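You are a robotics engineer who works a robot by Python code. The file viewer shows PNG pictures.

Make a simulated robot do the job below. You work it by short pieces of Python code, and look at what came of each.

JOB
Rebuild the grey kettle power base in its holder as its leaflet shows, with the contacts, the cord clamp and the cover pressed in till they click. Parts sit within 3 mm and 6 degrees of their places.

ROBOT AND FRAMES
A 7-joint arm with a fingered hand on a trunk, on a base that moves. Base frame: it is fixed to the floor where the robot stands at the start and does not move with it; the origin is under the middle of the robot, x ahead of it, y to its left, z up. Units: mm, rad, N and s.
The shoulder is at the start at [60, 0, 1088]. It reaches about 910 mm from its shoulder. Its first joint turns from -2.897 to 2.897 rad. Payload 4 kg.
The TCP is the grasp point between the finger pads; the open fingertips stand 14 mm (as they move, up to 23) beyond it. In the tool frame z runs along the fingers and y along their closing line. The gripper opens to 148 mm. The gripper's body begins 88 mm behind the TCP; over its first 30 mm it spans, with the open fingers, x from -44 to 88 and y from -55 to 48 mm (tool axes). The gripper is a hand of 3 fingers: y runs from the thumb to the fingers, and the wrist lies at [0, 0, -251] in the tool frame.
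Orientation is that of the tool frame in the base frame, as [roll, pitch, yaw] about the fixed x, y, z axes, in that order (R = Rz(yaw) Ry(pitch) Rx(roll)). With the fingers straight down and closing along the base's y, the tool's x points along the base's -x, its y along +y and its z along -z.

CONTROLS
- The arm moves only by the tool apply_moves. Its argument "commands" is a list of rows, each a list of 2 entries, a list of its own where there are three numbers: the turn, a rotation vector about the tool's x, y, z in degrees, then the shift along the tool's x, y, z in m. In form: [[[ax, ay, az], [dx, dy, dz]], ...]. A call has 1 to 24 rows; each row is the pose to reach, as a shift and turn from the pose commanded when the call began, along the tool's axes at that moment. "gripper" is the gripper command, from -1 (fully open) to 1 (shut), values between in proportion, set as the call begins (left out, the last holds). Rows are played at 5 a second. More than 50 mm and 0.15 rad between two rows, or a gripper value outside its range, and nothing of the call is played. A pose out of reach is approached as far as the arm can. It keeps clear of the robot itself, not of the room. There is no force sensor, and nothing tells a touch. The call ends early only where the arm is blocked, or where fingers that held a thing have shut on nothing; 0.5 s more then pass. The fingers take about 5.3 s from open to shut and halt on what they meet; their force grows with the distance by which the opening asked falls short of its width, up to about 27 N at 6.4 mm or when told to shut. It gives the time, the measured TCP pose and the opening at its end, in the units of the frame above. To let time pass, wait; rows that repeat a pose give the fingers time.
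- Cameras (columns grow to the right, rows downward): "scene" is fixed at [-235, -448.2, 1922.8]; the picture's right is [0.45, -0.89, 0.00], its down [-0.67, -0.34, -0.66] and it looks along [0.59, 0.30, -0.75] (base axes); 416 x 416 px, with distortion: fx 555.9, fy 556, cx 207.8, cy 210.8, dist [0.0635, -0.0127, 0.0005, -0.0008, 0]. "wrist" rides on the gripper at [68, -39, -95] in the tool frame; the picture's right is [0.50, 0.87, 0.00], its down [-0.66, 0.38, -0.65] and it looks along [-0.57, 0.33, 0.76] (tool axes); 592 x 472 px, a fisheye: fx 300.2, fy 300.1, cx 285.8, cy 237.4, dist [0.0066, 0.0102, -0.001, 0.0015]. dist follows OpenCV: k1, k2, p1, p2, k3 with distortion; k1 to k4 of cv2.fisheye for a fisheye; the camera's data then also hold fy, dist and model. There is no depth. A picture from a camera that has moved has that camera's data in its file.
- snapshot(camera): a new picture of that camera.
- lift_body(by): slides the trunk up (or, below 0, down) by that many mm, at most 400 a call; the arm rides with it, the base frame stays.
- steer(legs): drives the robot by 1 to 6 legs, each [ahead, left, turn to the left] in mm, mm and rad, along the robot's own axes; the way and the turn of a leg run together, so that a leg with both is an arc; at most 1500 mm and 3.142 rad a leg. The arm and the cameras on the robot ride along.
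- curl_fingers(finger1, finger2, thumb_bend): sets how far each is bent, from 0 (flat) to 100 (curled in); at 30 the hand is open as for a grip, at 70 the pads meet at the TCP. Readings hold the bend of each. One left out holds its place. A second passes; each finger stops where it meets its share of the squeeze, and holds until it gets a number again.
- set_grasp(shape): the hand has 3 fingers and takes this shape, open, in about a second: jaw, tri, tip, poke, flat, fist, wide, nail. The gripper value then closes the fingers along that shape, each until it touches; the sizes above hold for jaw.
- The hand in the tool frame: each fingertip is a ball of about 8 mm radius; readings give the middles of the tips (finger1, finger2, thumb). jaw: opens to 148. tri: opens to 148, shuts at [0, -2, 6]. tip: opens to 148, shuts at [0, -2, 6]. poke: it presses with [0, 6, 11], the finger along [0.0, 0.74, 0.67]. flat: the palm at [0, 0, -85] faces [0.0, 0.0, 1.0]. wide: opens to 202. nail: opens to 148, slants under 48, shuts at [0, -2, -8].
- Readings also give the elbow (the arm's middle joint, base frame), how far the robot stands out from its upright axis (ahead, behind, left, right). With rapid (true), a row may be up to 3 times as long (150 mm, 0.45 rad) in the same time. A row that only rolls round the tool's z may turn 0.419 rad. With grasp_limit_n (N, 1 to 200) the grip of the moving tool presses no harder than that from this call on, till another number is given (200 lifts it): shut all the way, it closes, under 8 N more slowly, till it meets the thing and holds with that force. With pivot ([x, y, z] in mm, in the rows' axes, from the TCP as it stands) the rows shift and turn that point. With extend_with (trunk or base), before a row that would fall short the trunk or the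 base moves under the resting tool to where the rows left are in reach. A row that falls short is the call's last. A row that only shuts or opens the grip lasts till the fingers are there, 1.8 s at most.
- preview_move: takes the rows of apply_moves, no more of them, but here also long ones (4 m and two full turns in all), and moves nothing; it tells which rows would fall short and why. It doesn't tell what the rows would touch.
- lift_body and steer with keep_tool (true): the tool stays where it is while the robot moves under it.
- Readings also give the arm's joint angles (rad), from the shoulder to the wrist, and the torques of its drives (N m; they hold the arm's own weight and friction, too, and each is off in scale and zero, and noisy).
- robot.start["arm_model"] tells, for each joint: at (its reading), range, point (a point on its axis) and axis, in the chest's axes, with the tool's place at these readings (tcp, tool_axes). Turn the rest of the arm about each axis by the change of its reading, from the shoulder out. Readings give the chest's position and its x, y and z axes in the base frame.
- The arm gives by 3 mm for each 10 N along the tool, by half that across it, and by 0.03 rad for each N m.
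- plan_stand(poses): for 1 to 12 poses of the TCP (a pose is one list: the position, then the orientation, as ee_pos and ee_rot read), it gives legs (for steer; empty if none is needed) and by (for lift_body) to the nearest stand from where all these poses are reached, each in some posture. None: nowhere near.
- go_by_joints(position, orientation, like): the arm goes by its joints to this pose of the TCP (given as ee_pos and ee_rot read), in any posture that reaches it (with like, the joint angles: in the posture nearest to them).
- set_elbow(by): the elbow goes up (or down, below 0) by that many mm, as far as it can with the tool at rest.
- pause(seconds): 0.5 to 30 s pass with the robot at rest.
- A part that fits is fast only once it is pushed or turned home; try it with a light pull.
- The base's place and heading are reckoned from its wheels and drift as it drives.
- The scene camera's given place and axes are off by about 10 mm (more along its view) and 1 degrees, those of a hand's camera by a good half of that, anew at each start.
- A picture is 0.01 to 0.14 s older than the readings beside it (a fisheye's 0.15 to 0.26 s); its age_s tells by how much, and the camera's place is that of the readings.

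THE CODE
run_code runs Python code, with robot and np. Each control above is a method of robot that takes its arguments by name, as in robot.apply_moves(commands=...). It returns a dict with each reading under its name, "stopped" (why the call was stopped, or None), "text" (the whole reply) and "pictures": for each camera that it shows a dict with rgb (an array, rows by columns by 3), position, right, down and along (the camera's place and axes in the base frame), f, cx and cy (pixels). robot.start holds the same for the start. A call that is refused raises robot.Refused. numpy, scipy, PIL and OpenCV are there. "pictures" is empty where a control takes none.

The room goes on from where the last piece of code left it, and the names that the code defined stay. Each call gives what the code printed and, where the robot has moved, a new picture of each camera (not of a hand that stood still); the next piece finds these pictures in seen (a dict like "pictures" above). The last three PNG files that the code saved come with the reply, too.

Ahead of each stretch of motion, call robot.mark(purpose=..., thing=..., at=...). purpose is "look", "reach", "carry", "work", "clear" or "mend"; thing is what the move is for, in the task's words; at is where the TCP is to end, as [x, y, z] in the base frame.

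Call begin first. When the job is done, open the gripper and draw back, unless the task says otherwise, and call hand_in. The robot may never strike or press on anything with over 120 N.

Request:
begin()

```text
The code runs in /workdir/runs/start0.
time_s: 0.0
ee_pos: [253.3, -201.5, 1066.9]
ee_rot: [-3.141, -0.001, 3.141]
grip_width: 148.0
shape: jaw
bend: [30.0, 30.0, 30.0]
fingertips: [[71.8, 41.2, 6.0], [-70.9, 40.7, 6.1], [-0.9, -82.1, 6.1]]
joint angles: [-0.014, -0.258, -0.7, 2.213, -0.183, 1.133, -2.161]
joint torques: [-0.3, -2.09, 1.0, -6.13, -0.04, -0.06, 0.05]
elbow: [1.7, -22.8, 1420.3]
trunk travel left (down, up): [-523.0, 67.0]
robot x, y, heading: [1.5, -1.0, 0.0]
stands out: [336.0, 285.0, 308.0, 292.0]
chest position: [-0.4, 0.2, 1087.9]
chest axes: [[1.0, 0.0, 0.0], [0.0, 1.0, 0.0], [0.0, 0.0, 1.0]]
at 0 s; pictures: scene, wrist
```

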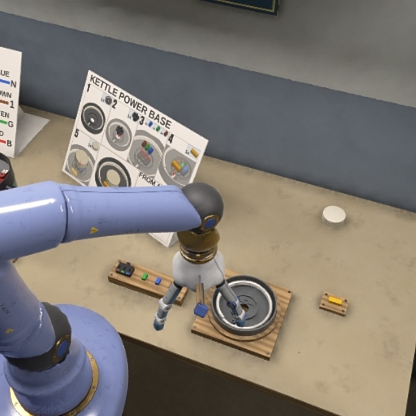

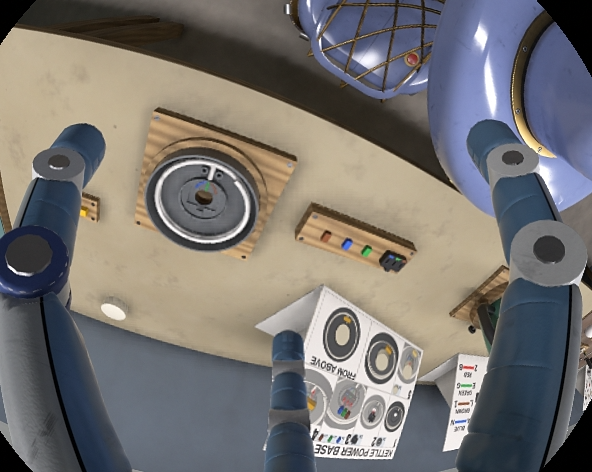

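```python
from PIL import Image
import cv2
print(robot.start.keys())
print(robot.start['text'])
print(robot.start['arm_model'])
P=robot.start['pictures']
for k,v in P.items():
    print(k,{a:b for a,b in v.items() if a!='rgb'})
def save(p,name,box=None,s=3):
    im=Image.fromarray(p['rgb'] if isinstance(p,dict) else p)
    if box: im=im.crop(box)
    im=im.resize((int(im.width*s),int(im.height*s)),Image.BICUBIC); im.save(name)
save(P['scene'],'a.png',None,3)
save(P['scene'],'b.png',(50,60,220,230),7)
save(P['wrist'],'c.png',None,2.5)
```

```text
dict_keys(['stopped', 'text', 'time_s', 'ee_pos', 'ee_rot', 'grip_width', 'shape', 'bend', 'fingertips', 'joint angles', 'joint torques', 'elbow', 'trunk travel left (down, up)', 'robot x, y, heading', 'stands out', 'chest position', 'chest axes', 'pictures', 'arm_model'])
time_s: 0.0
ee_pos: [253.3, -201.5, 1066.9]
ee_rot: [-3.141, -0.001, 3.141]
grip_width: 148.0
shape: jaw
bend: [30.0, 30.0, 30.0]
fingertips: [[71.8, 41.2, 6.0], [-70.9, 40.7, 6.1], [-0.9, -82.1, 6.1]]
joint angles: [-0.014, -0.258, -0.7, 2.213, -0.183, 1.133, -2.161]
joint torques: [-0.3, -2.09, 1.0, -6.13, -0.04, -0.06, 0.05]
elbow: [1.7, -22.8, 1420.3]
trunk travel left (down, up): [-523.0, 67.0]
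robot x, y, heading: [1.5, -1.0, 0.0]
stands out: [336.0, 285.0, 308.0, 292.0]
chest position: [-0.4, 0.2, 1087.9]
chest axes: [[1.0, 0.0, 0.0], [0.0, 1.0, 0.0], [0.0, 0.0, 1.0]]
{'at': [-0.01466, -0.25796, -0.69935, 2.21395, -0.18239, 1.13342, -2.16107], 'range': [[-2.86234, 2.86234], [-1.46608, 2.05949], [-2.56563, 2.56563], [0.03491, 2.56563], [-2.86234, 2.86234], [-2.00713, 2.00713], [-3.00197, 3.00197]], 'point': [[60.0, 0.0, -161.7], [60.0, 0.0, 0.2], [34.3, -0.4, 97.8], [1.5, -24.4, 332.8], [88.4, -90.5, 321.5], [253.9, -201.4, 228.3], [253.8, -201.4, 158.3]], 'axis': [[0.0, 0.0, -1.0], [-0.0146, 0.9999, 0.0], [-0.2551, -0.0037, 0.9669], [0.6112, 0.7742, 0.1642], [0.7525, -0.5042, -0.4236], [0.5566, 0.8308, -0.0001], [-0.0001, 0.0, -1.0]], 'slides': [False, False, False, False, False, False, False], 'tcp': [253.8, -201.4, -22.4], 'tool_axes': [[-1.0, 0.0, 0.0001], [0.0, 1.0, 0.0], [-0.0001, 0.0, -1.0]]}
scene {'position': array([-235. , -448.2, 1922.8]), 'right': array([ 0.4511, -0.8925,  0.    ]), 'down': array([-0.6708, -0.339 , -0.6597]), 'along': array([ 0.5888,  0.2976, -0.7516]), 'f': 555.9, 'cx': 207.8, 'cy': 210.8, 'fy': 556.0, 'dist': array([ 0.0635, -0.0127,  0.0005, -0.0008,  0.    ]), 'model': 'radial', 'age_s': 0.027}
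wrist {'position': array([ 185.3, -239.5, 1161. ]), 'right': array([-0.4997,  0.8662, -0.0015]), 'down': array([0.6552, 0.3791, 0.6534]), 'along': array([ 0.5665,  0.3256, -0.7571]), 'f': 300.2, 'cx': 285.8, 'cy': 237.4, 'fy': 300.1, 'dist': array([ 0.0066,  0.0102, -0.001 ,  0.0015]), 'model': 'fisheye', 'age_s': 0.188}
at 0 s; pictures: a.png, b.png, c.png
```

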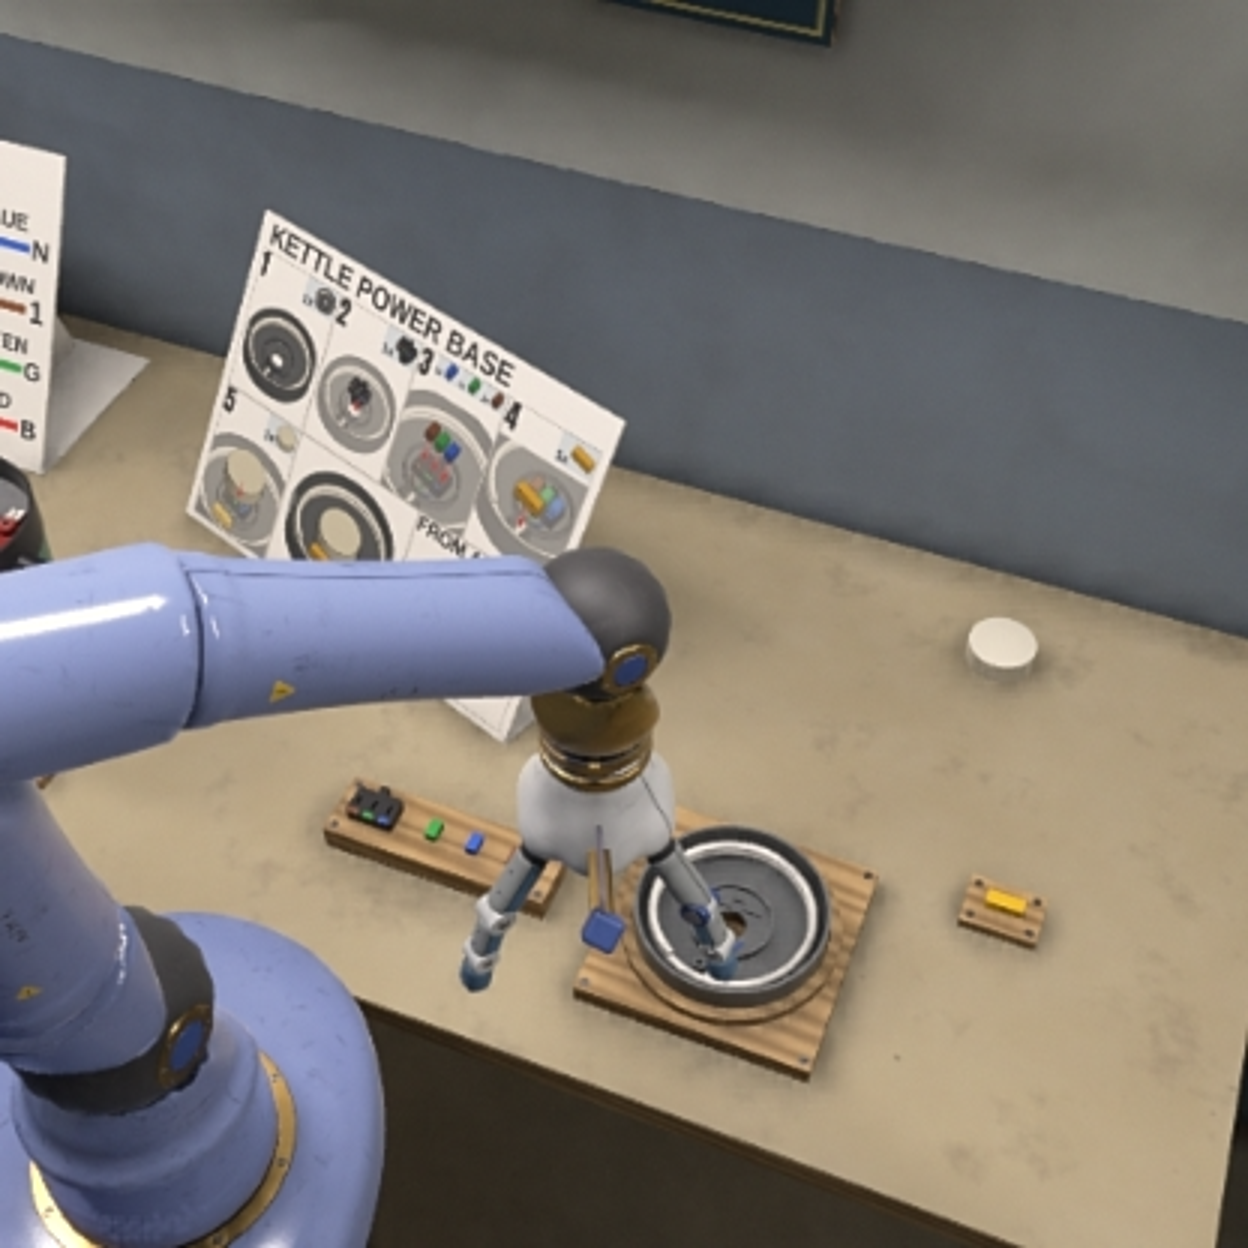

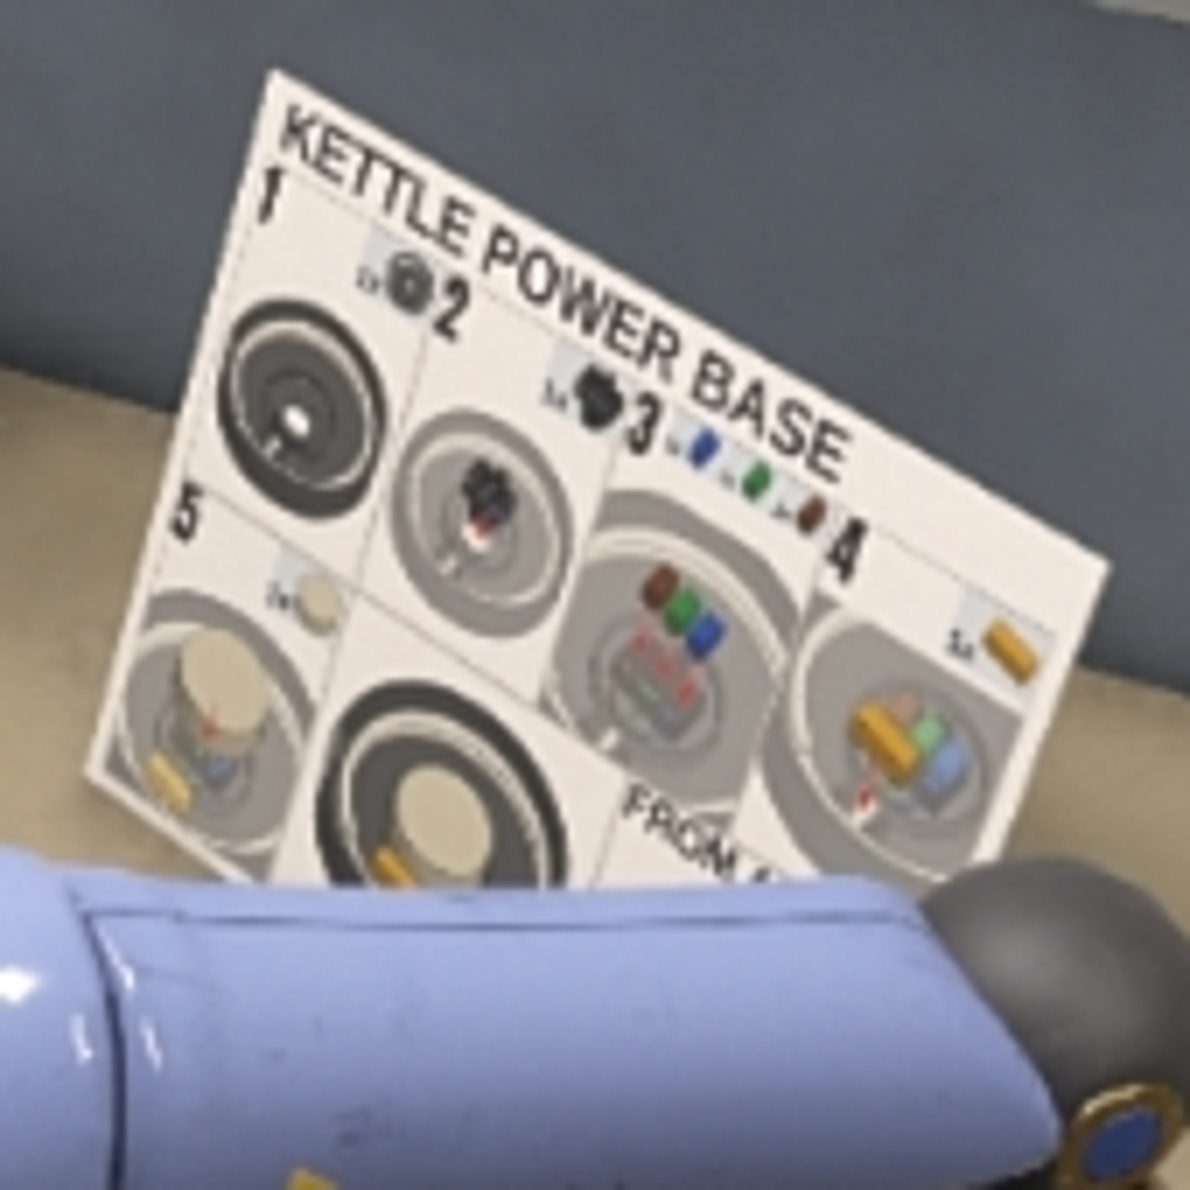

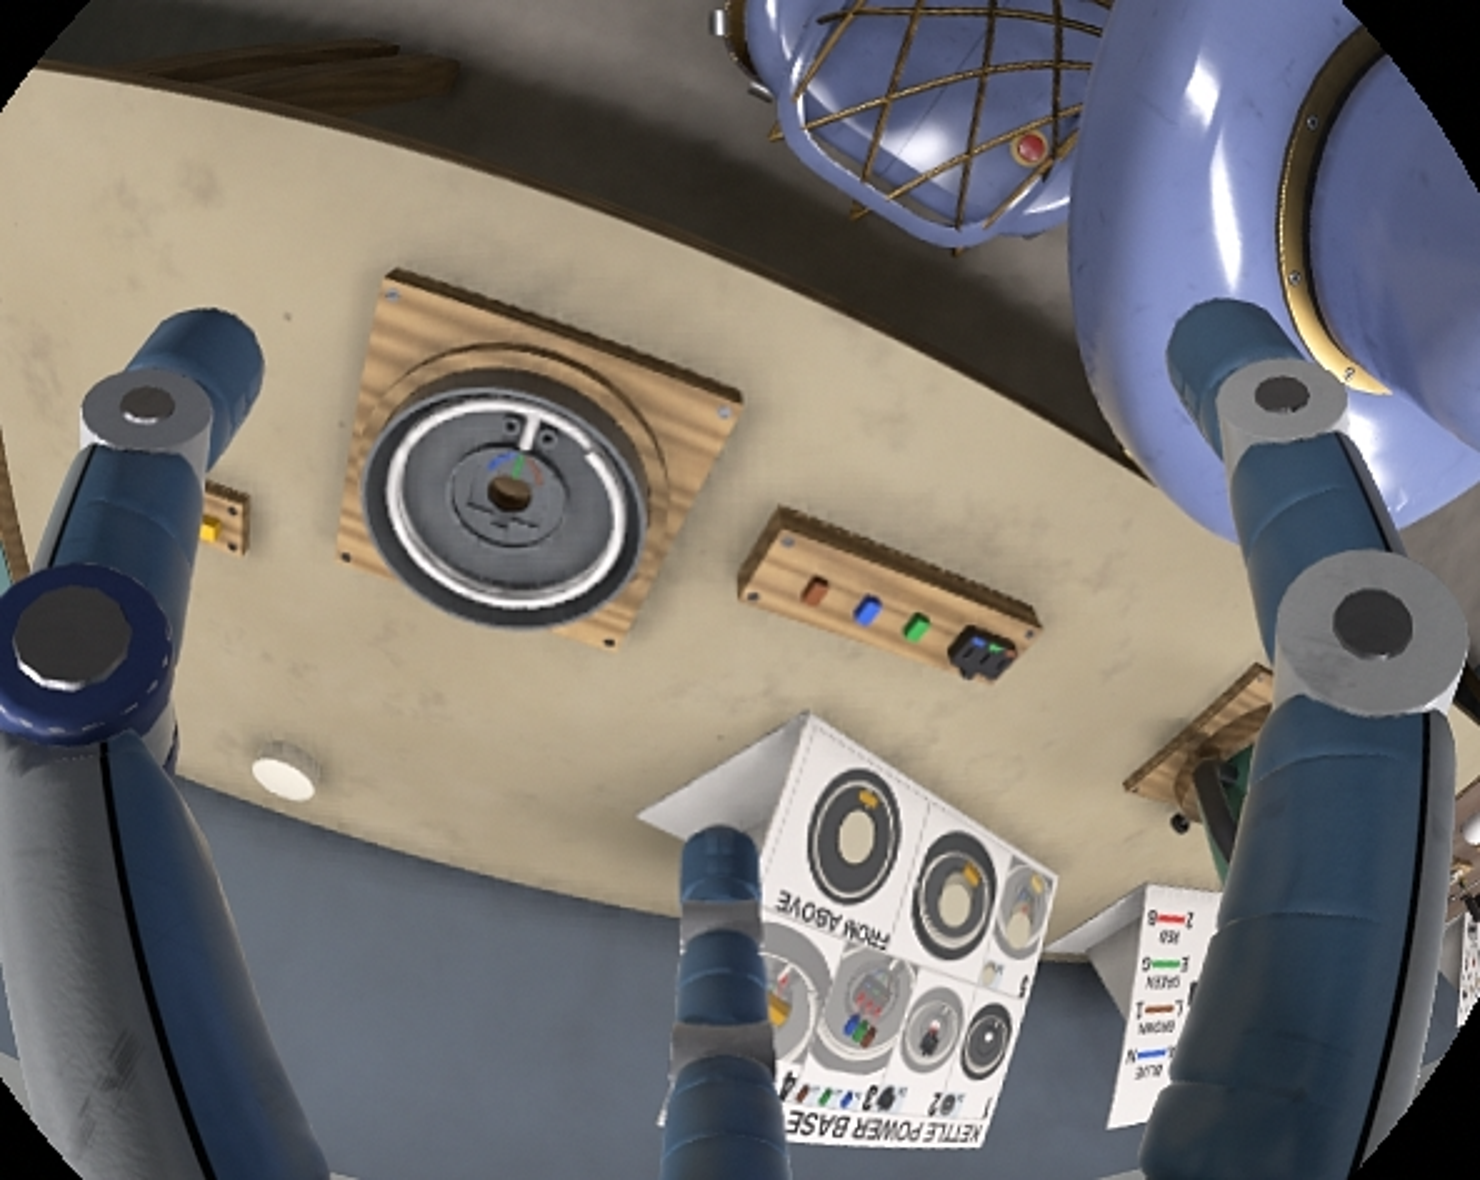

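```python
from scipy.spatial.transform import Rotation as Rot
from scipy.optimize import least_squares
def Kof(p): return np.array([[p['f'],0,p['cx']],[0,p['fy'],p['cy']],[0,0,1.]])
def Rof(p):
    M=np.array([p['right'],p['down'],p['along']],float).T
    U,_,V=np.linalg.svd(M); return U@V
def proj(p,X):
    X=np.atleast_2d(np.array(X,float)); Y=(X-p['position'])@Rof(p)
    d=p['dist']
    if p['model']=='fisheye':
        r=np.hypot(Y[:,0],Y[:,1]); th=np.arctan2(r,Y[:,2])
        td=th*(1+d[0]*th**2+d[1]*th**4+d[2]*th**6+d[3]*th**8)
        s=td/np.maximum(r,1e-9); x=Y[:,0]*s;y=Y[:,1]*s
    else:
        a=Y[:,0]/Y[:,2];b=Y[:,1]/Y[:,2];r2=a*a+b*b
        k=1+d[0]*r2+d[1]*r2**2+d[4]*r2**3
        x=a*k+2*d[2]*a*b+d[3]*(r2+2*a*a); y=b*k+d[2]*(r2+2*b*b)+2*d[3]*a*b
    return np.c_[p['f']*x+p['cx'],p['fy']*y+p['cy']]
def ray(p,uv):
    uv=np.array(uv,float)
    if p['model']=='fisheye':
        x=(uv[0]-p['cx'])/p['f'];y=(uv[1]-p['cy'])/p['fy'];td=np.hypot(x,y);th=td;d=p['dist']
        for i in range(30): th=td/(1+d[0]*th**2+d[1]*th**4+d[2]*th**6+d[3]*th**8)
        v=np.array([np.sin(th)*x/max(td,1e-9),np.sin(th)*y/max(td,1e-9),np.cos(th)])
    else:
        q=cv2.undistortPoints(uv.reshape(1,1,2),Kof(p),np.array(p['dist']))[0,0]; v=np.array([q[0],q[1],1.]);v/=np.linalg.norm(v)
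    return Rof(p)@v
def onz(p,uv,z):
    d=ray(p,uv);o=np.array(p['position'],float);return o+d*(z-o[2])/d[2]
def tri(obs):
    A=np.zeros((3,3));b=np.zeros(3)
    for p,uv in obs:
        d=ray(p,uv);M=np.eye(3)-np.outer(d,d);A+=M;b+=M@p['position']
    X=np.linalg.solve(A,b)
    return X,[np.round(proj(p,X)[0]-uv,1) for p,uv in obs]
def avg(cam,n=6):
    L=[robot.snapshot(camera=cam)['pictures'][cam] for i in range(n)]
    p=dict(L[-1]); p['rgb']=np.clip(np.mean([l['rgb'].astype(float) for l in L],0)+.5,0,255).astype(np.uint8); return p
from PIL import ImageDraw
def zoom(p,name,box,s=8,grid=10,pts=None,gam=1.0,lines=None):
    a=p['rgb']
    if gam!=1: a=(255*(a/255.)**gam).astype(np.uint8)
    im=Image.fromarray(a).crop(box); im=im.resize((im.width*s,im.height*s),Image.BICUBIC); D=ImageDraw.Draw(im)
    T=lambda u,v:((u-box[0]+.5)*s,(v-box[1]+.5)*s)
    if grid:
        for u in range(-(-box[0]//grid)*grid,box[2],grid):
            x=T(u,0)[0]; D.line([x,0,x,8],fill=(255,255,0)); D.text((x+2,8),str(u),fill=(255,255,0))
            for v in range(-(-box[1]//grid)*grid,box[3],grid):
                x,y=T(u,v); D.point([(x,y),(x+1,y),(x,y+1),(x+1,y+1)],fill=(255,0,255))
        for v in range(-(-box[1]//grid)*grid,box[3],grid):
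            y=T(0,v)[1]; D.line([0,y,8,y],fill=(255,255,0)); D.text((10,y-5),str(v),fill=(255,255,0))
    if pts is not None:
        for u,v in pts:
            x,y=T(u,v); D.ellipse([x-2,y-2,x+2,y+2],fill=(255,0,0))
    if lines is not None:
        for L in lines: D.line([T(u,v) for u,v in L],fill=(255,0,0),width=1)
    im.save(name)
S0=avg('scene');W0=avg('wrist')
print(np.abs(S0['rgb'].astype(float)-P['scene']['rgb']).mean(),np.abs(W0['rgb'].astype(float)-P['wrist']['rgb']).mean())
for n,a,b in [('holder screw near right',(803,1060),(392,295)),('holder near left',(584,983),(724,412)),('holder far right',(868,876),(345,556)),('green',(434,826),(917,628)),('blue',(474,841),(868,612)),('cover',(1002,642),(283,779)),('rack nl',(334,824),(1030,633)),('rack nr',(535,898),(788,541))]:
    print(n,tri([(S0,np.array(a)/3-.5),(W0,np.array(b)/2.5-.5)]))
zoom(W0,'a.png',(135,135,275,265),9)
zoom(W0,'b.png',(290,195,425,285),10)
zoom(S0,'c.png',(100,245,200,315),12)
```

```text
0.6310308031311637 5.697231924721332
holder screw near right (array([ 317.42767053, -313.55675267,  861.8884948 ]), [array([ 2.6, -5.7]), array([  5.7, -10.8])])
holder near left (array([486.94365729, -47.47047565, 460.14127143]), [array([2.8, 0.6]), array([3.1, 0.9])])
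holder far right (array([ 451.69185816, -298.52757246,  888.82396528]), [array([-1. , -3.1]), array([-1.5, -5.4])])
green (array([391.10480637,  33.78080739, 816.75615946]), [array([ 2.4, -3.4]), array([ 3.8, -4.8])])
blue (array([391.22570856,  -5.55098392, 822.338003  ]), [array([ 3.1, -3.6]), array([ 5. , -5.4])])
cover (array([ 721.36116471, -313.1703116 ,  875.60423227]), [array([-1.1, -1.3]), array([-1.3, -1.7])])
rack nl (array([359.65366851, 111.58842407, 810.05829599]), [array([ 1.6, -3.4]), array([ 2.5, -4.7])])
rack nr (array([373.08966397, -73.01426672, 815.05569191]), [array([ 4.1, -4.3]), array([ 7. , -6.6])])
at 0 s; pictures: a.png, b.png, c.png
```

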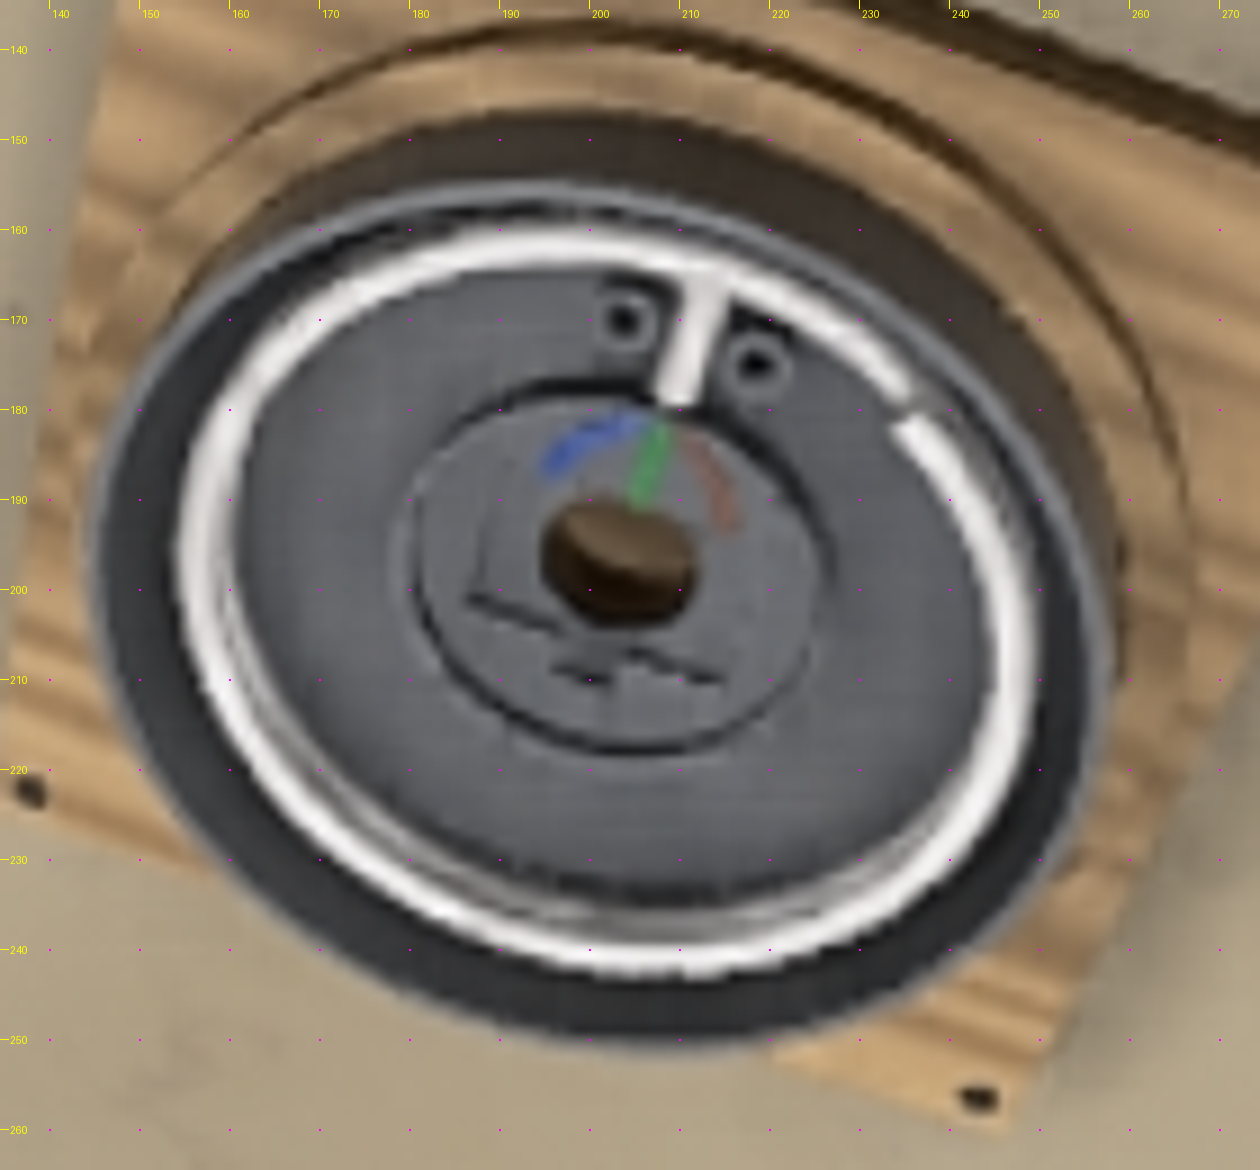

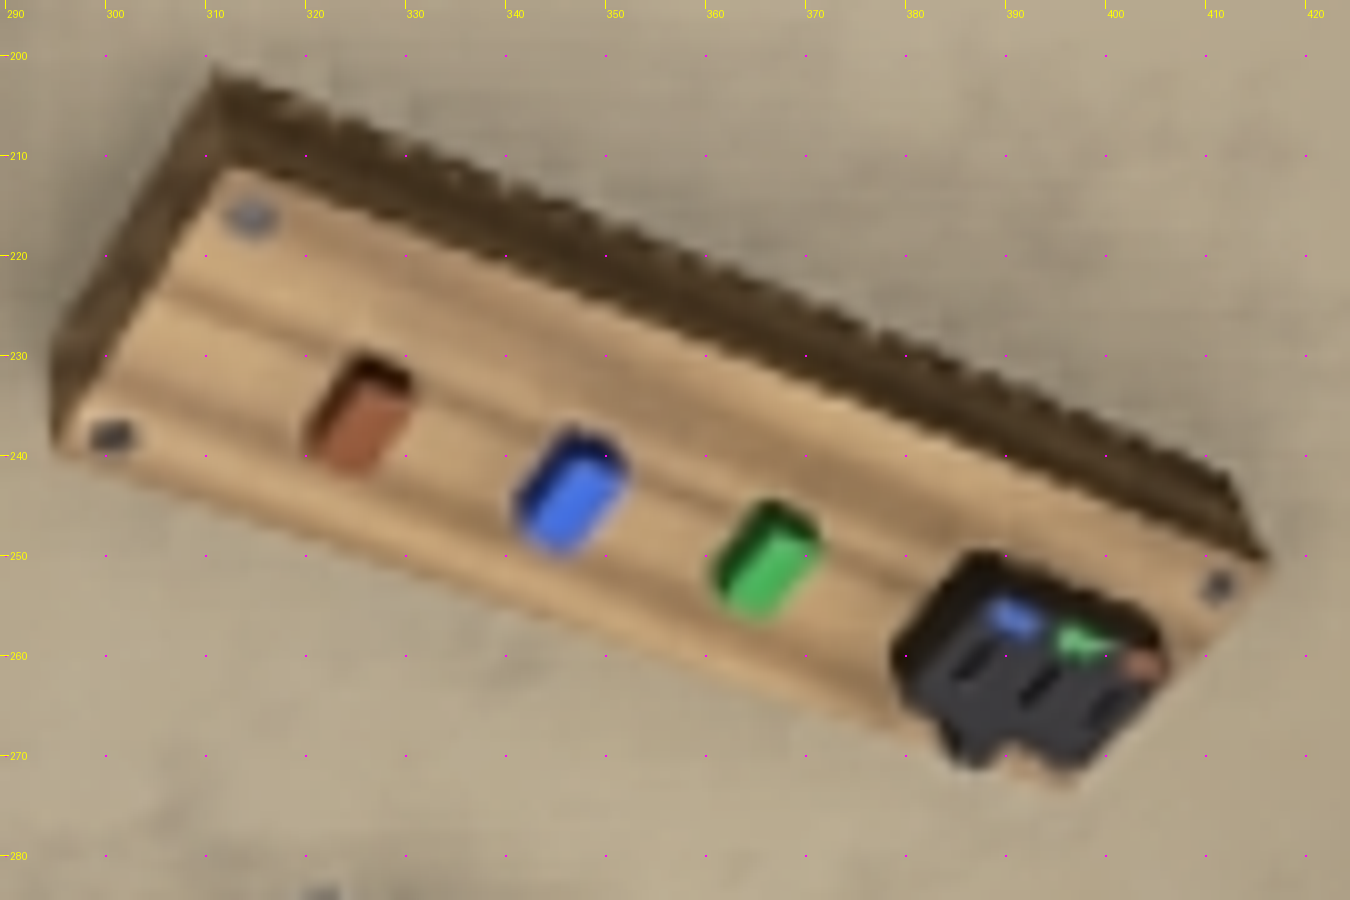

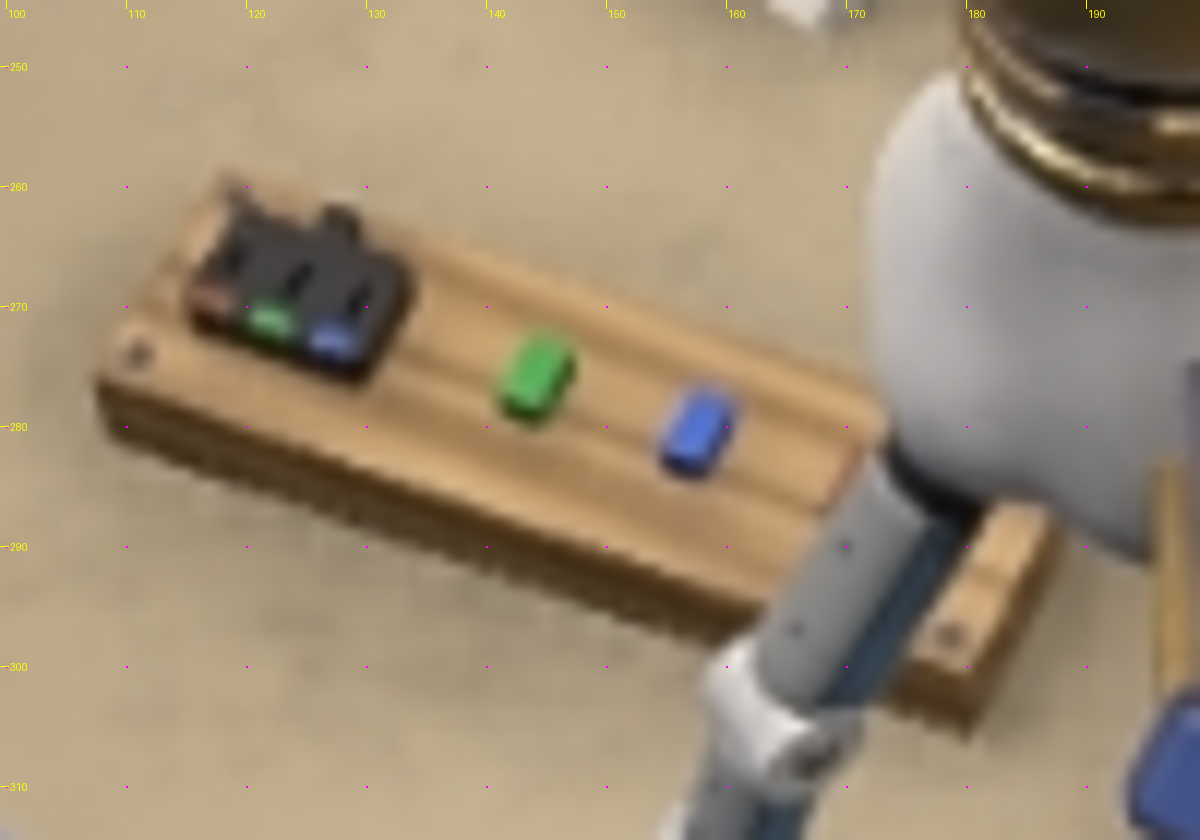

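```python
pairs={'hnr':((803,1060),(392,295)),'hnl':((584,983),(724,412)),'hfr':((868,876),(345,556)),'rnl':((334,824),(1030,633)),'rnr':((535,898),(788,541)),'cov':((1002,642),(283,779))}
for z in (780,800,820,840,860):
    A={k:onz(S0,np.array(a)/3-.5,z) for k,(a,b) in pairs.items()};B={k:onz(W0,np.array(b)/2.5-.5,z) for k,(a,b) in pairs.items()}
    print(z,[(i,j,round(np.linalg.norm(A[i]-A[j])),round(np.linalg.norm(B[i]-B[j]))) for i,j in [('hnr','hnl'),('hnr','hfr'),('rnl','rnr'),('hnr','cov')]])
np.set_printoptions(precision=2,suppress=True,linewidth=160)
for k,(a,b) in pairs.items(): print(k,onz(S0,np.array(a)/3-.5,830),onz(W0,np.array(b)/2.5-.5,830))
print('hole',onz(W0,(203,197),835),'conn',onz(W0,(393.5,263),850))
def ortho(p,c,z,half,res=0.15,ang=0,name=None,gam=1,grid=10,lines=None):
    # top view: up = +x(ang), left = +y
    hx,hy=half if hasattr(half,'__len__') else (half,half)
    a=np.arange(hx,-hx,-res);b=np.arange(hy,-hy,-res);A,B=np.meshgrid(a,b,indexing='ij')
    ca,sa=np.cos(ang),np.sin(ang)
    X=np.c_[c[0]+ca*A.ravel()-sa*B.ravel(),c[1]+sa*A.ravel()+ca*B.ravel(),np.full(A.size,z)]
    uv=proj(p,X).astype(np.float32)
    im=cv2.remap(p['rgb'],uv[:,0].reshape(A.shape),uv[:,1].reshape(A.shape),cv2.INTER_CUBIC)
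    if gam!=1: im=(255*(im/255.)**gam).astype(np.uint8)
    if name:
        I=Image.fromarray(im);D=ImageDraw.Draw(I)
        if grid:
            for u in range(-int(hx//grid)*grid,int(hx)+1,grid):
                D.text((2,(hx-u)/res-5),str(u),fill=(255,255,0))
                for v in range(-int(hy//grid)*grid,int(hy)+1,grid):
                    x,y=(hy-v)/res,(hx-u)/res;D.ellipse([x-1,y-1,x+1,y+1],fill=(255,0,255))
            for v in range(-int(hy//grid)*grid,int(hy)+1,grid): D.text(((hy-v)/res-5,2),str(v),fill=(255,255,0))
        if lines:
            for L in lines: D.line([((hy-v)/res,(hx-u)/res) for u,v in L],fill=(255,0,0))
        I.save(name)
    return im
ortho(W0,(450,-150),830,(250,350),0.5,name='a.png',grid=50)
ortho(S0,(450,-150),830,(250,350),0.5,name='b.png',grid=50)
Image.fromarray(W0['rgb']).crop((290,275,430,465)).rotate(180).resize((980,1330),Image.BICUBIC).save('c.png')
```

```text
780 [('hnr', 'hnl', 176, 198), ('hnr', 'hfr', 173, 198), ('rnl', 'rnr', 183, 206), ('hnr', 'cov', 461, 535)]
800 [('hnr', 'hnl', 172, 188), ('hnr', 'hfr', 170, 188), ('rnl', 'rnr', 180, 195), ('hnr', 'cov', 453, 507)]
820 [('hnr', 'hnl', 169, 177), ('hnr', 'hfr', 167, 177), ('rnl', 'rnr', 177, 184), ('hnr', 'cov', 445, 479)]
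840 [('hnr', 'hnl', 166, 167), ('hnr', 'hfr', 164, 167), ('rnl', 'rnr', 174, 174), ('hnr', 'cov', 437, 451)]
860 [('hnr', 'hnl', 163, 156), ('hnr', 'hfr', 161, 156), ('rnl', 'rnr', 170, 163), ('hnr', 'cov', 429, 423)]
hnr [ 319.25 -309.71  830.  ] [ 347.29 -323.66  830.  ]
hnl [ 303.04 -142.63  830.  ] [ 328.64 -152.7   830.  ]
hfr [ 483.94 -295.05  830.  ] [ 518.55 -306.9   830.  ]
rnl [339.02  99.51 830.  ] [359.33  95.62 830.  ]
rnr [350.5  -75.32 830.  ] [379.16 -82.25 830.  ]
cov [ 760.08 -311.13  830.  ] [ 812.14 -321.38  830.  ]
hole [ 422.95 -229.35  835.  ] conn [379.83  65.02 850.  ]
at 0 s; pictures: a.png, b.png, c.png
```

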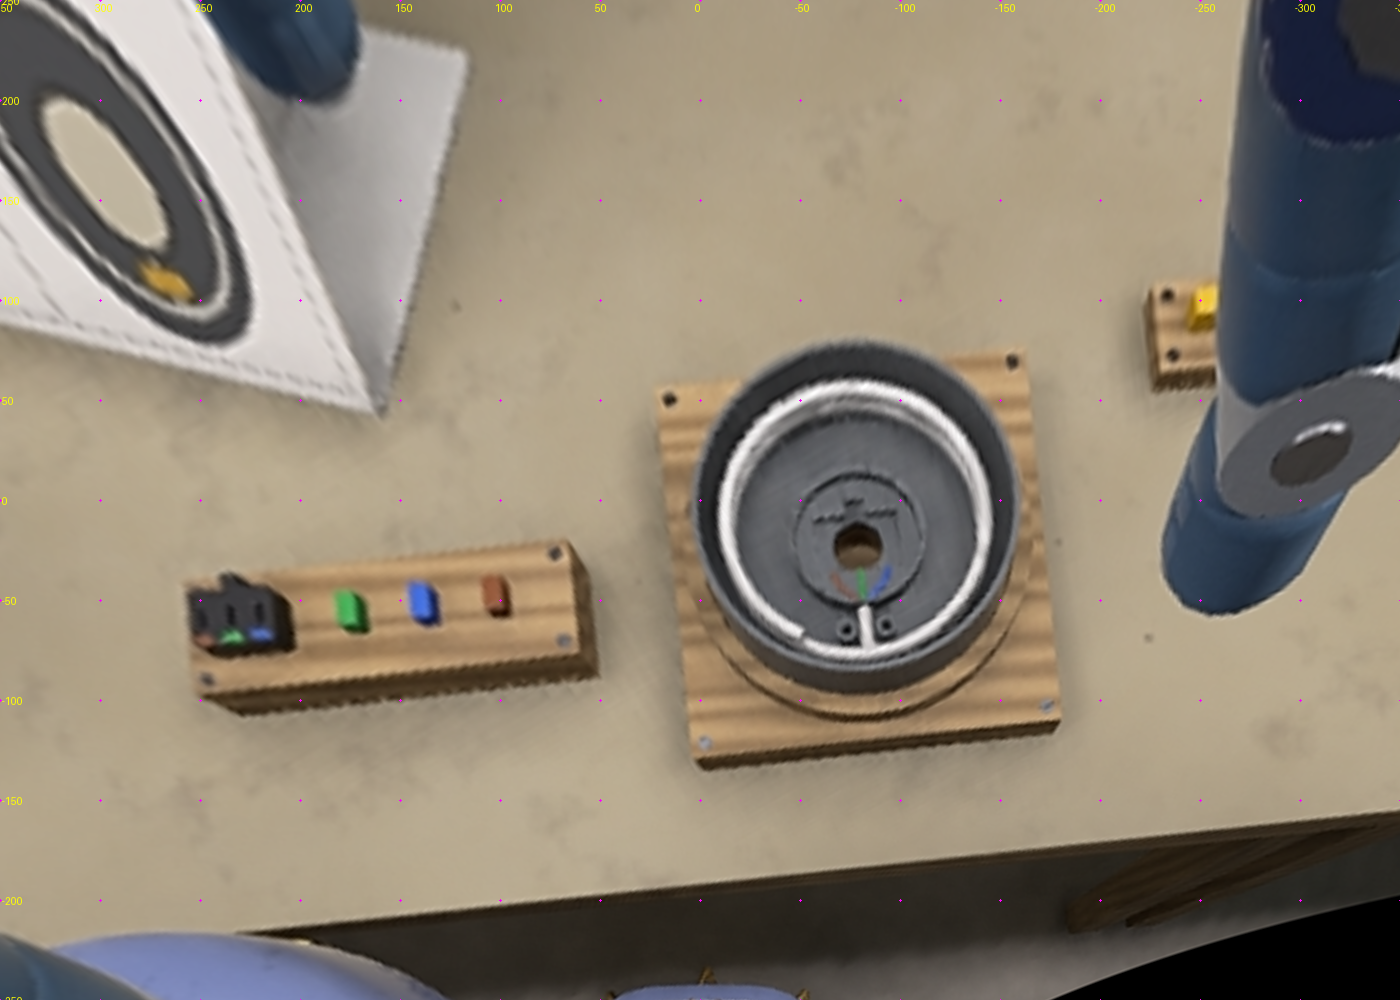

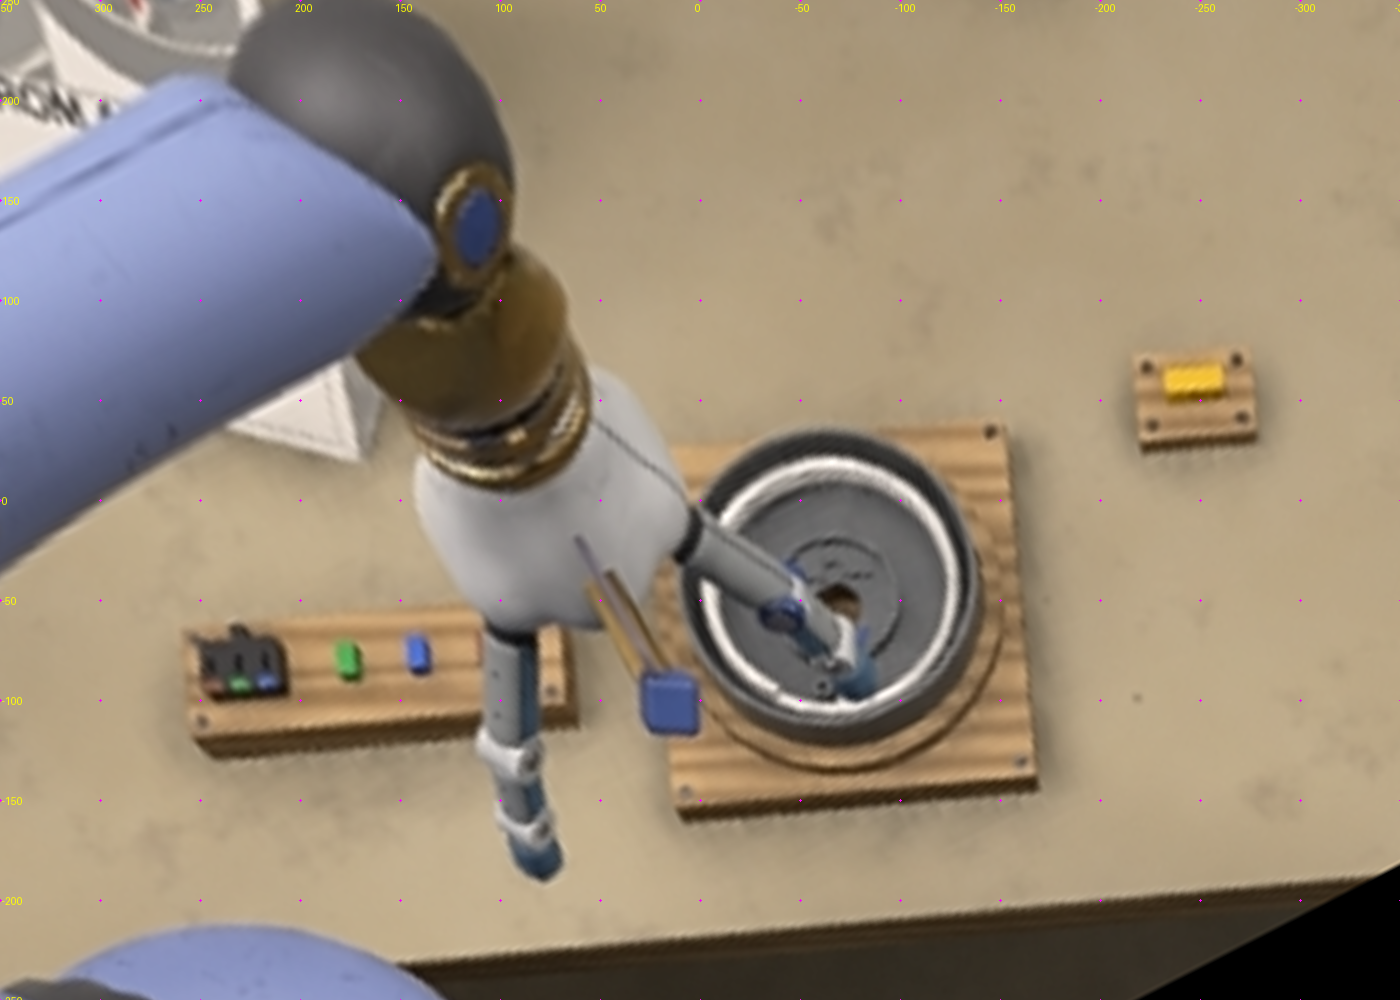

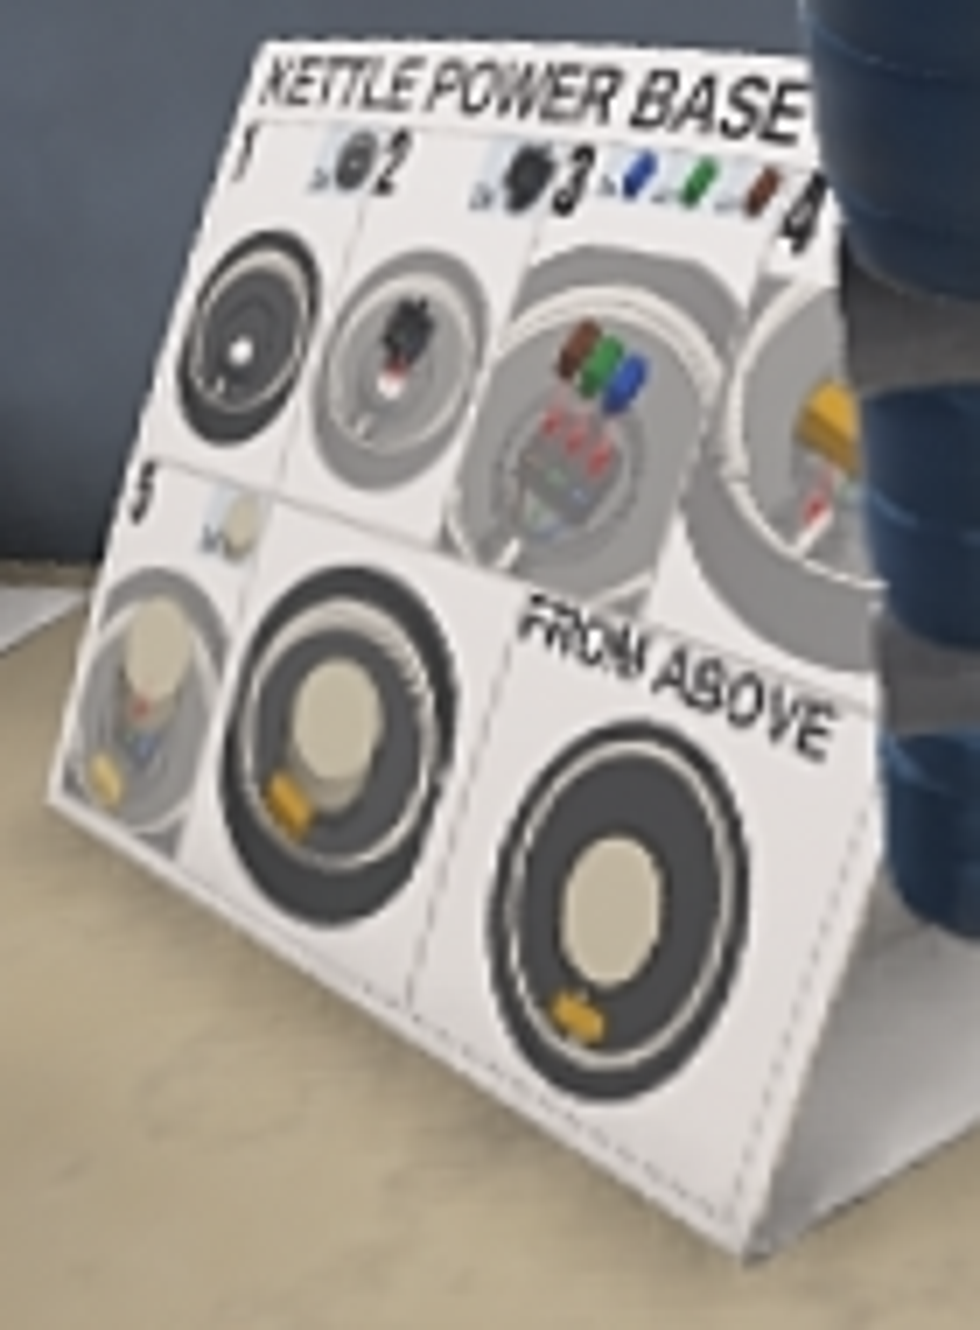

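```python
def Rtool(a):
    # fingers down, tool y along base direction a (rad)
    y=np.array([np.cos(a),np.sin(a),0]);z=np.array([0,0,-1.]);return np.c_[np.cross(y,z),y,z]
def Rr(r): return Rot.from_euler('xyz',r['ee_rot']).as_matrix()
cmd={'p':np.array(robot.start['ee_pos'],float),'R':Rr(robot.start)}
last=robot.start
def show(r):
    R=Rr(r)
    print('t',r['time_s'],'stopped',r['stopped'],'pos',r['ee_pos'],'cmd',cmd['p'],'yaw %.2f'%np.degrees(np.arctan2(R[1,1],R[0,1])),'z',np.round(R[:,2]*1000,0),'grip',r['grip_width'],'bend',r['bend'],'\n tips',r['fingertips'],'tq',r['joint torques'],'q',r['joint angles'])
def mkrows(poses):
    return [[list(map(float,np.degrees(Rot.from_matrix(cmd['R'].T@R).as_rotvec()))),list(map(float,cmd['R'].T@(p-cmd['p'])/1000))] for p,R in poses]
def plan(wps,R=None,step=35,n=None,rnd=25,rspan=(0,1)):
    pts=[cmd['p']]+[np.array(w,float) for w in wps]
    R=cmd['R'] if R is None else R
    path=[pts[0]]
    for i in range(1,len(pts)-1):
        a,b,c=pts[i-1:i+2];la=np.linalg.norm(b-a);lc=np.linalg.norm(c-b)
        p0=b+(a-b)/la*min(rnd,la/2);p2=b+(c-b)/lc*min(rnd,lc/2)
        for t in np.linspace(0,1,15): path.append((1-t)**2*p0+2*t*(1-t)*b+t*t*p2)
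    path.append(pts[-1]);path=np.array(path)
    s=np.r_[0,np.cumsum(np.linalg.norm(np.diff(path,axis=0),axis=1))]
    rv=Rot.from_matrix(cmd['R'].T@R).as_rotvec()
    if n is None: n=int(min(24,max(1,np.ceil(1.3*s[-1]/step),np.ceil(1.3*np.linalg.norm(rv)/0.135/(rspan[1]-rspan[0])))))
    out=[]
    for k in range(1,n+1):
        t=k/n;u=t-0.3*np.sin(2*np.pi*t)/(2*np.pi)
        ur=np.clip((u-rspan[0])/(rspan[1]-rspan[0]),0,1)
        out.append((np.array([np.interp(u*s[-1],s,path[:,j]) for j in range(3)]),cmd['R']@Rot.from_rotvec(rv*ur).as_matrix()))
    return out
def play(poses,quiet=False,**kw):
    global last
    r=robot.apply_moves(commands=mkrows(poses),**kw)
    cmd['p'],cmd['R']=poses[-1][0].copy(),poses[-1][1].copy();last=r
    if not quiet: show(r)
    if r['stopped']: print('!!!',r['text'])
    return r
def go(wps,R=None,step=35,n=None,rnd=25,rspan=(0,1),**kw): return play(plan(wps,R,step,n,rnd,rspan),**kw)
G=lambda w:1-w/74
V={}
def shot(name,n=4):
    L=[robot.snapshot(camera='wrist') for i in range(n)]
    p=dict(L[-1]['pictures']['wrist']); p['rgb']=np.clip(np.mean([l['pictures']['wrist']['rgb'].astype(float) for l in L],0)+.5,0,255).astype(np.uint8)
    r=L[-1] if 'ee_pos' in L[-1] else last
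    p['tp']=np.array(r['ee_pos'],float);p['tR']=Rr(r);p['tips']=np.array(r['fingertips']);p['cp']=cmd['p'].copy();p['cR']=cmd['R'].copy();V[name]=p;return p
shot('w0')
A0=np.radians(5.8)
robot.mark(purpose='look',thing='seat in the kettle power base, on the way to the connector',at=[412,-222,900])
r=go([[340,-212,1020],[412,-222,900]],Rtool(A0),rnd=80,gripper=G(70))
print(r['pictures'].keys())
p=shot('w1');save(p,'a.png',None,2.5)
```

```text
t 3.5 stopped None pos [413.2, -220.8, 898.8] cmd [ 412. -222.  900.] yaw 5.57 z [   -1.    -2. -1000.] grip 69.6 bend [51.0, 51.0, 51.0] 
 tips [[35.9, 21.0, 5.9], [-37.0, 20.7, 6.2], [-0.5, -42.0, 5.1]] tq [-0.69, -13.39, -2.66, -4.46, 0.05, -0.02, 0.01] q [0.005, 0.557, -0.686, 1.988, 0.496, 0.768, -1.08]
dict_keys([])
at 4 s; pictures: scene, wrist, a.png
```

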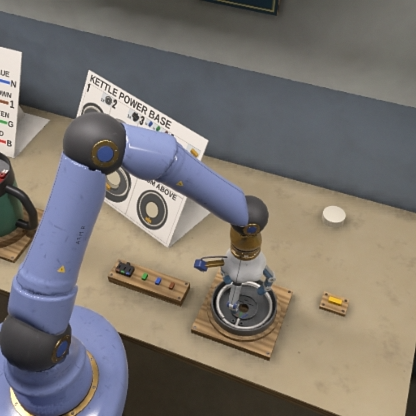

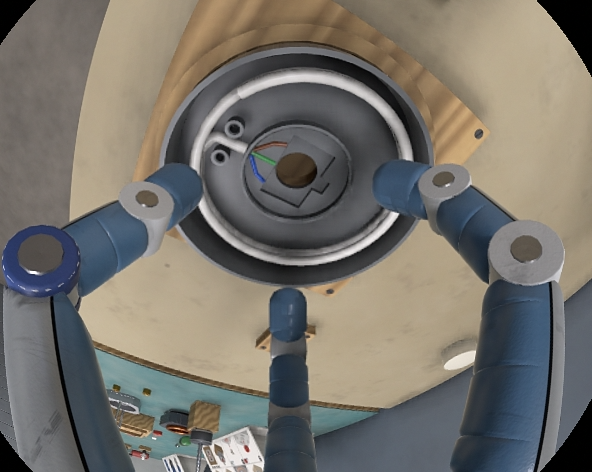

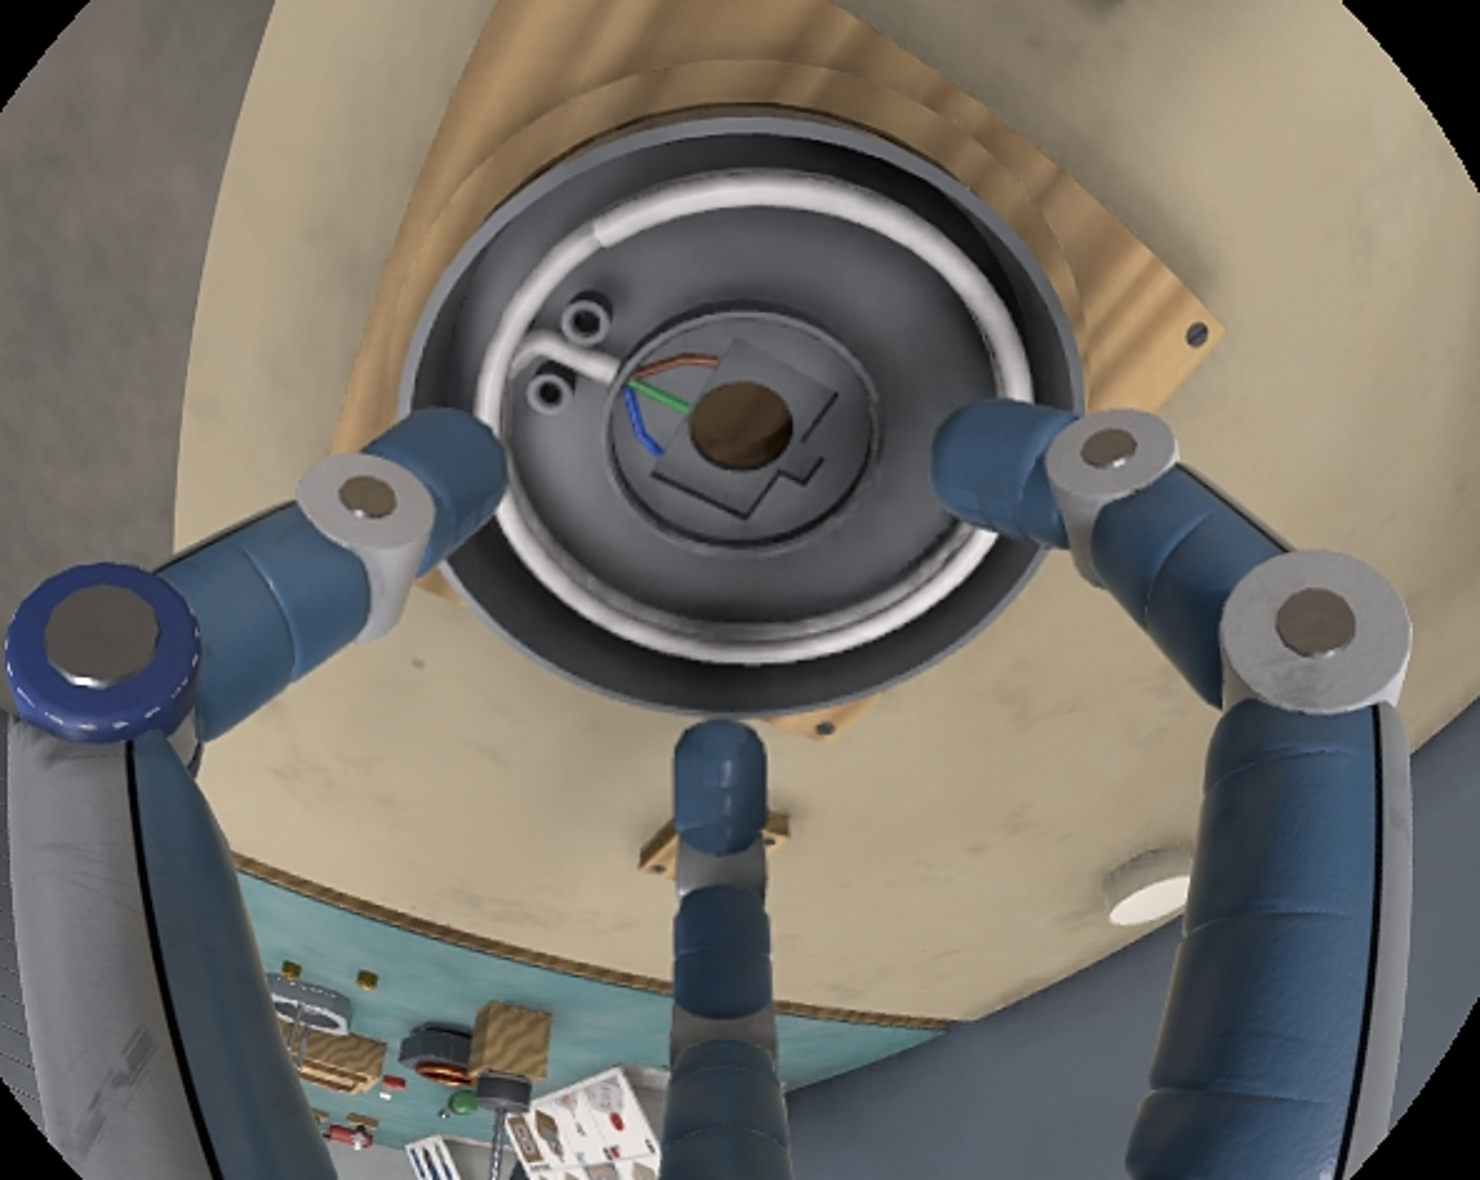

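```python
zoom(V['w1'],'a.png',(200,105,360,230),9,gam=0.8)
S1=avg('scene')
robot.mark(purpose='reach',thing='black connector block',at=[380,66,905])
r=go([[400,-150,915],[385,0,905]],rnd=80)
p=shot('w2');save(p,'b.png',None,2.5)
```

```text
t 5.8 stopped None pos [385.2, 1.4, 904.7] cmd [385.   0. 905.] yaw 5.68 z [   -1.    -4. -1000.] grip 69.6 bend [51.0, 51.0, 51.0] 
 tips [[36.8, 21.7, 6.2], [-37.0, 20.7, 6.2], [-0.5, -42.0, 5.1]] tq [0.14, -9.37, -1.24, -4.5, 0.09, 0.05, -0.01] q [-0.66, 0.318, -0.723, 2.314, 0.361, 0.616, -0.436]
at 6 s; pictures: scene, wrist, a.png, b.png
```

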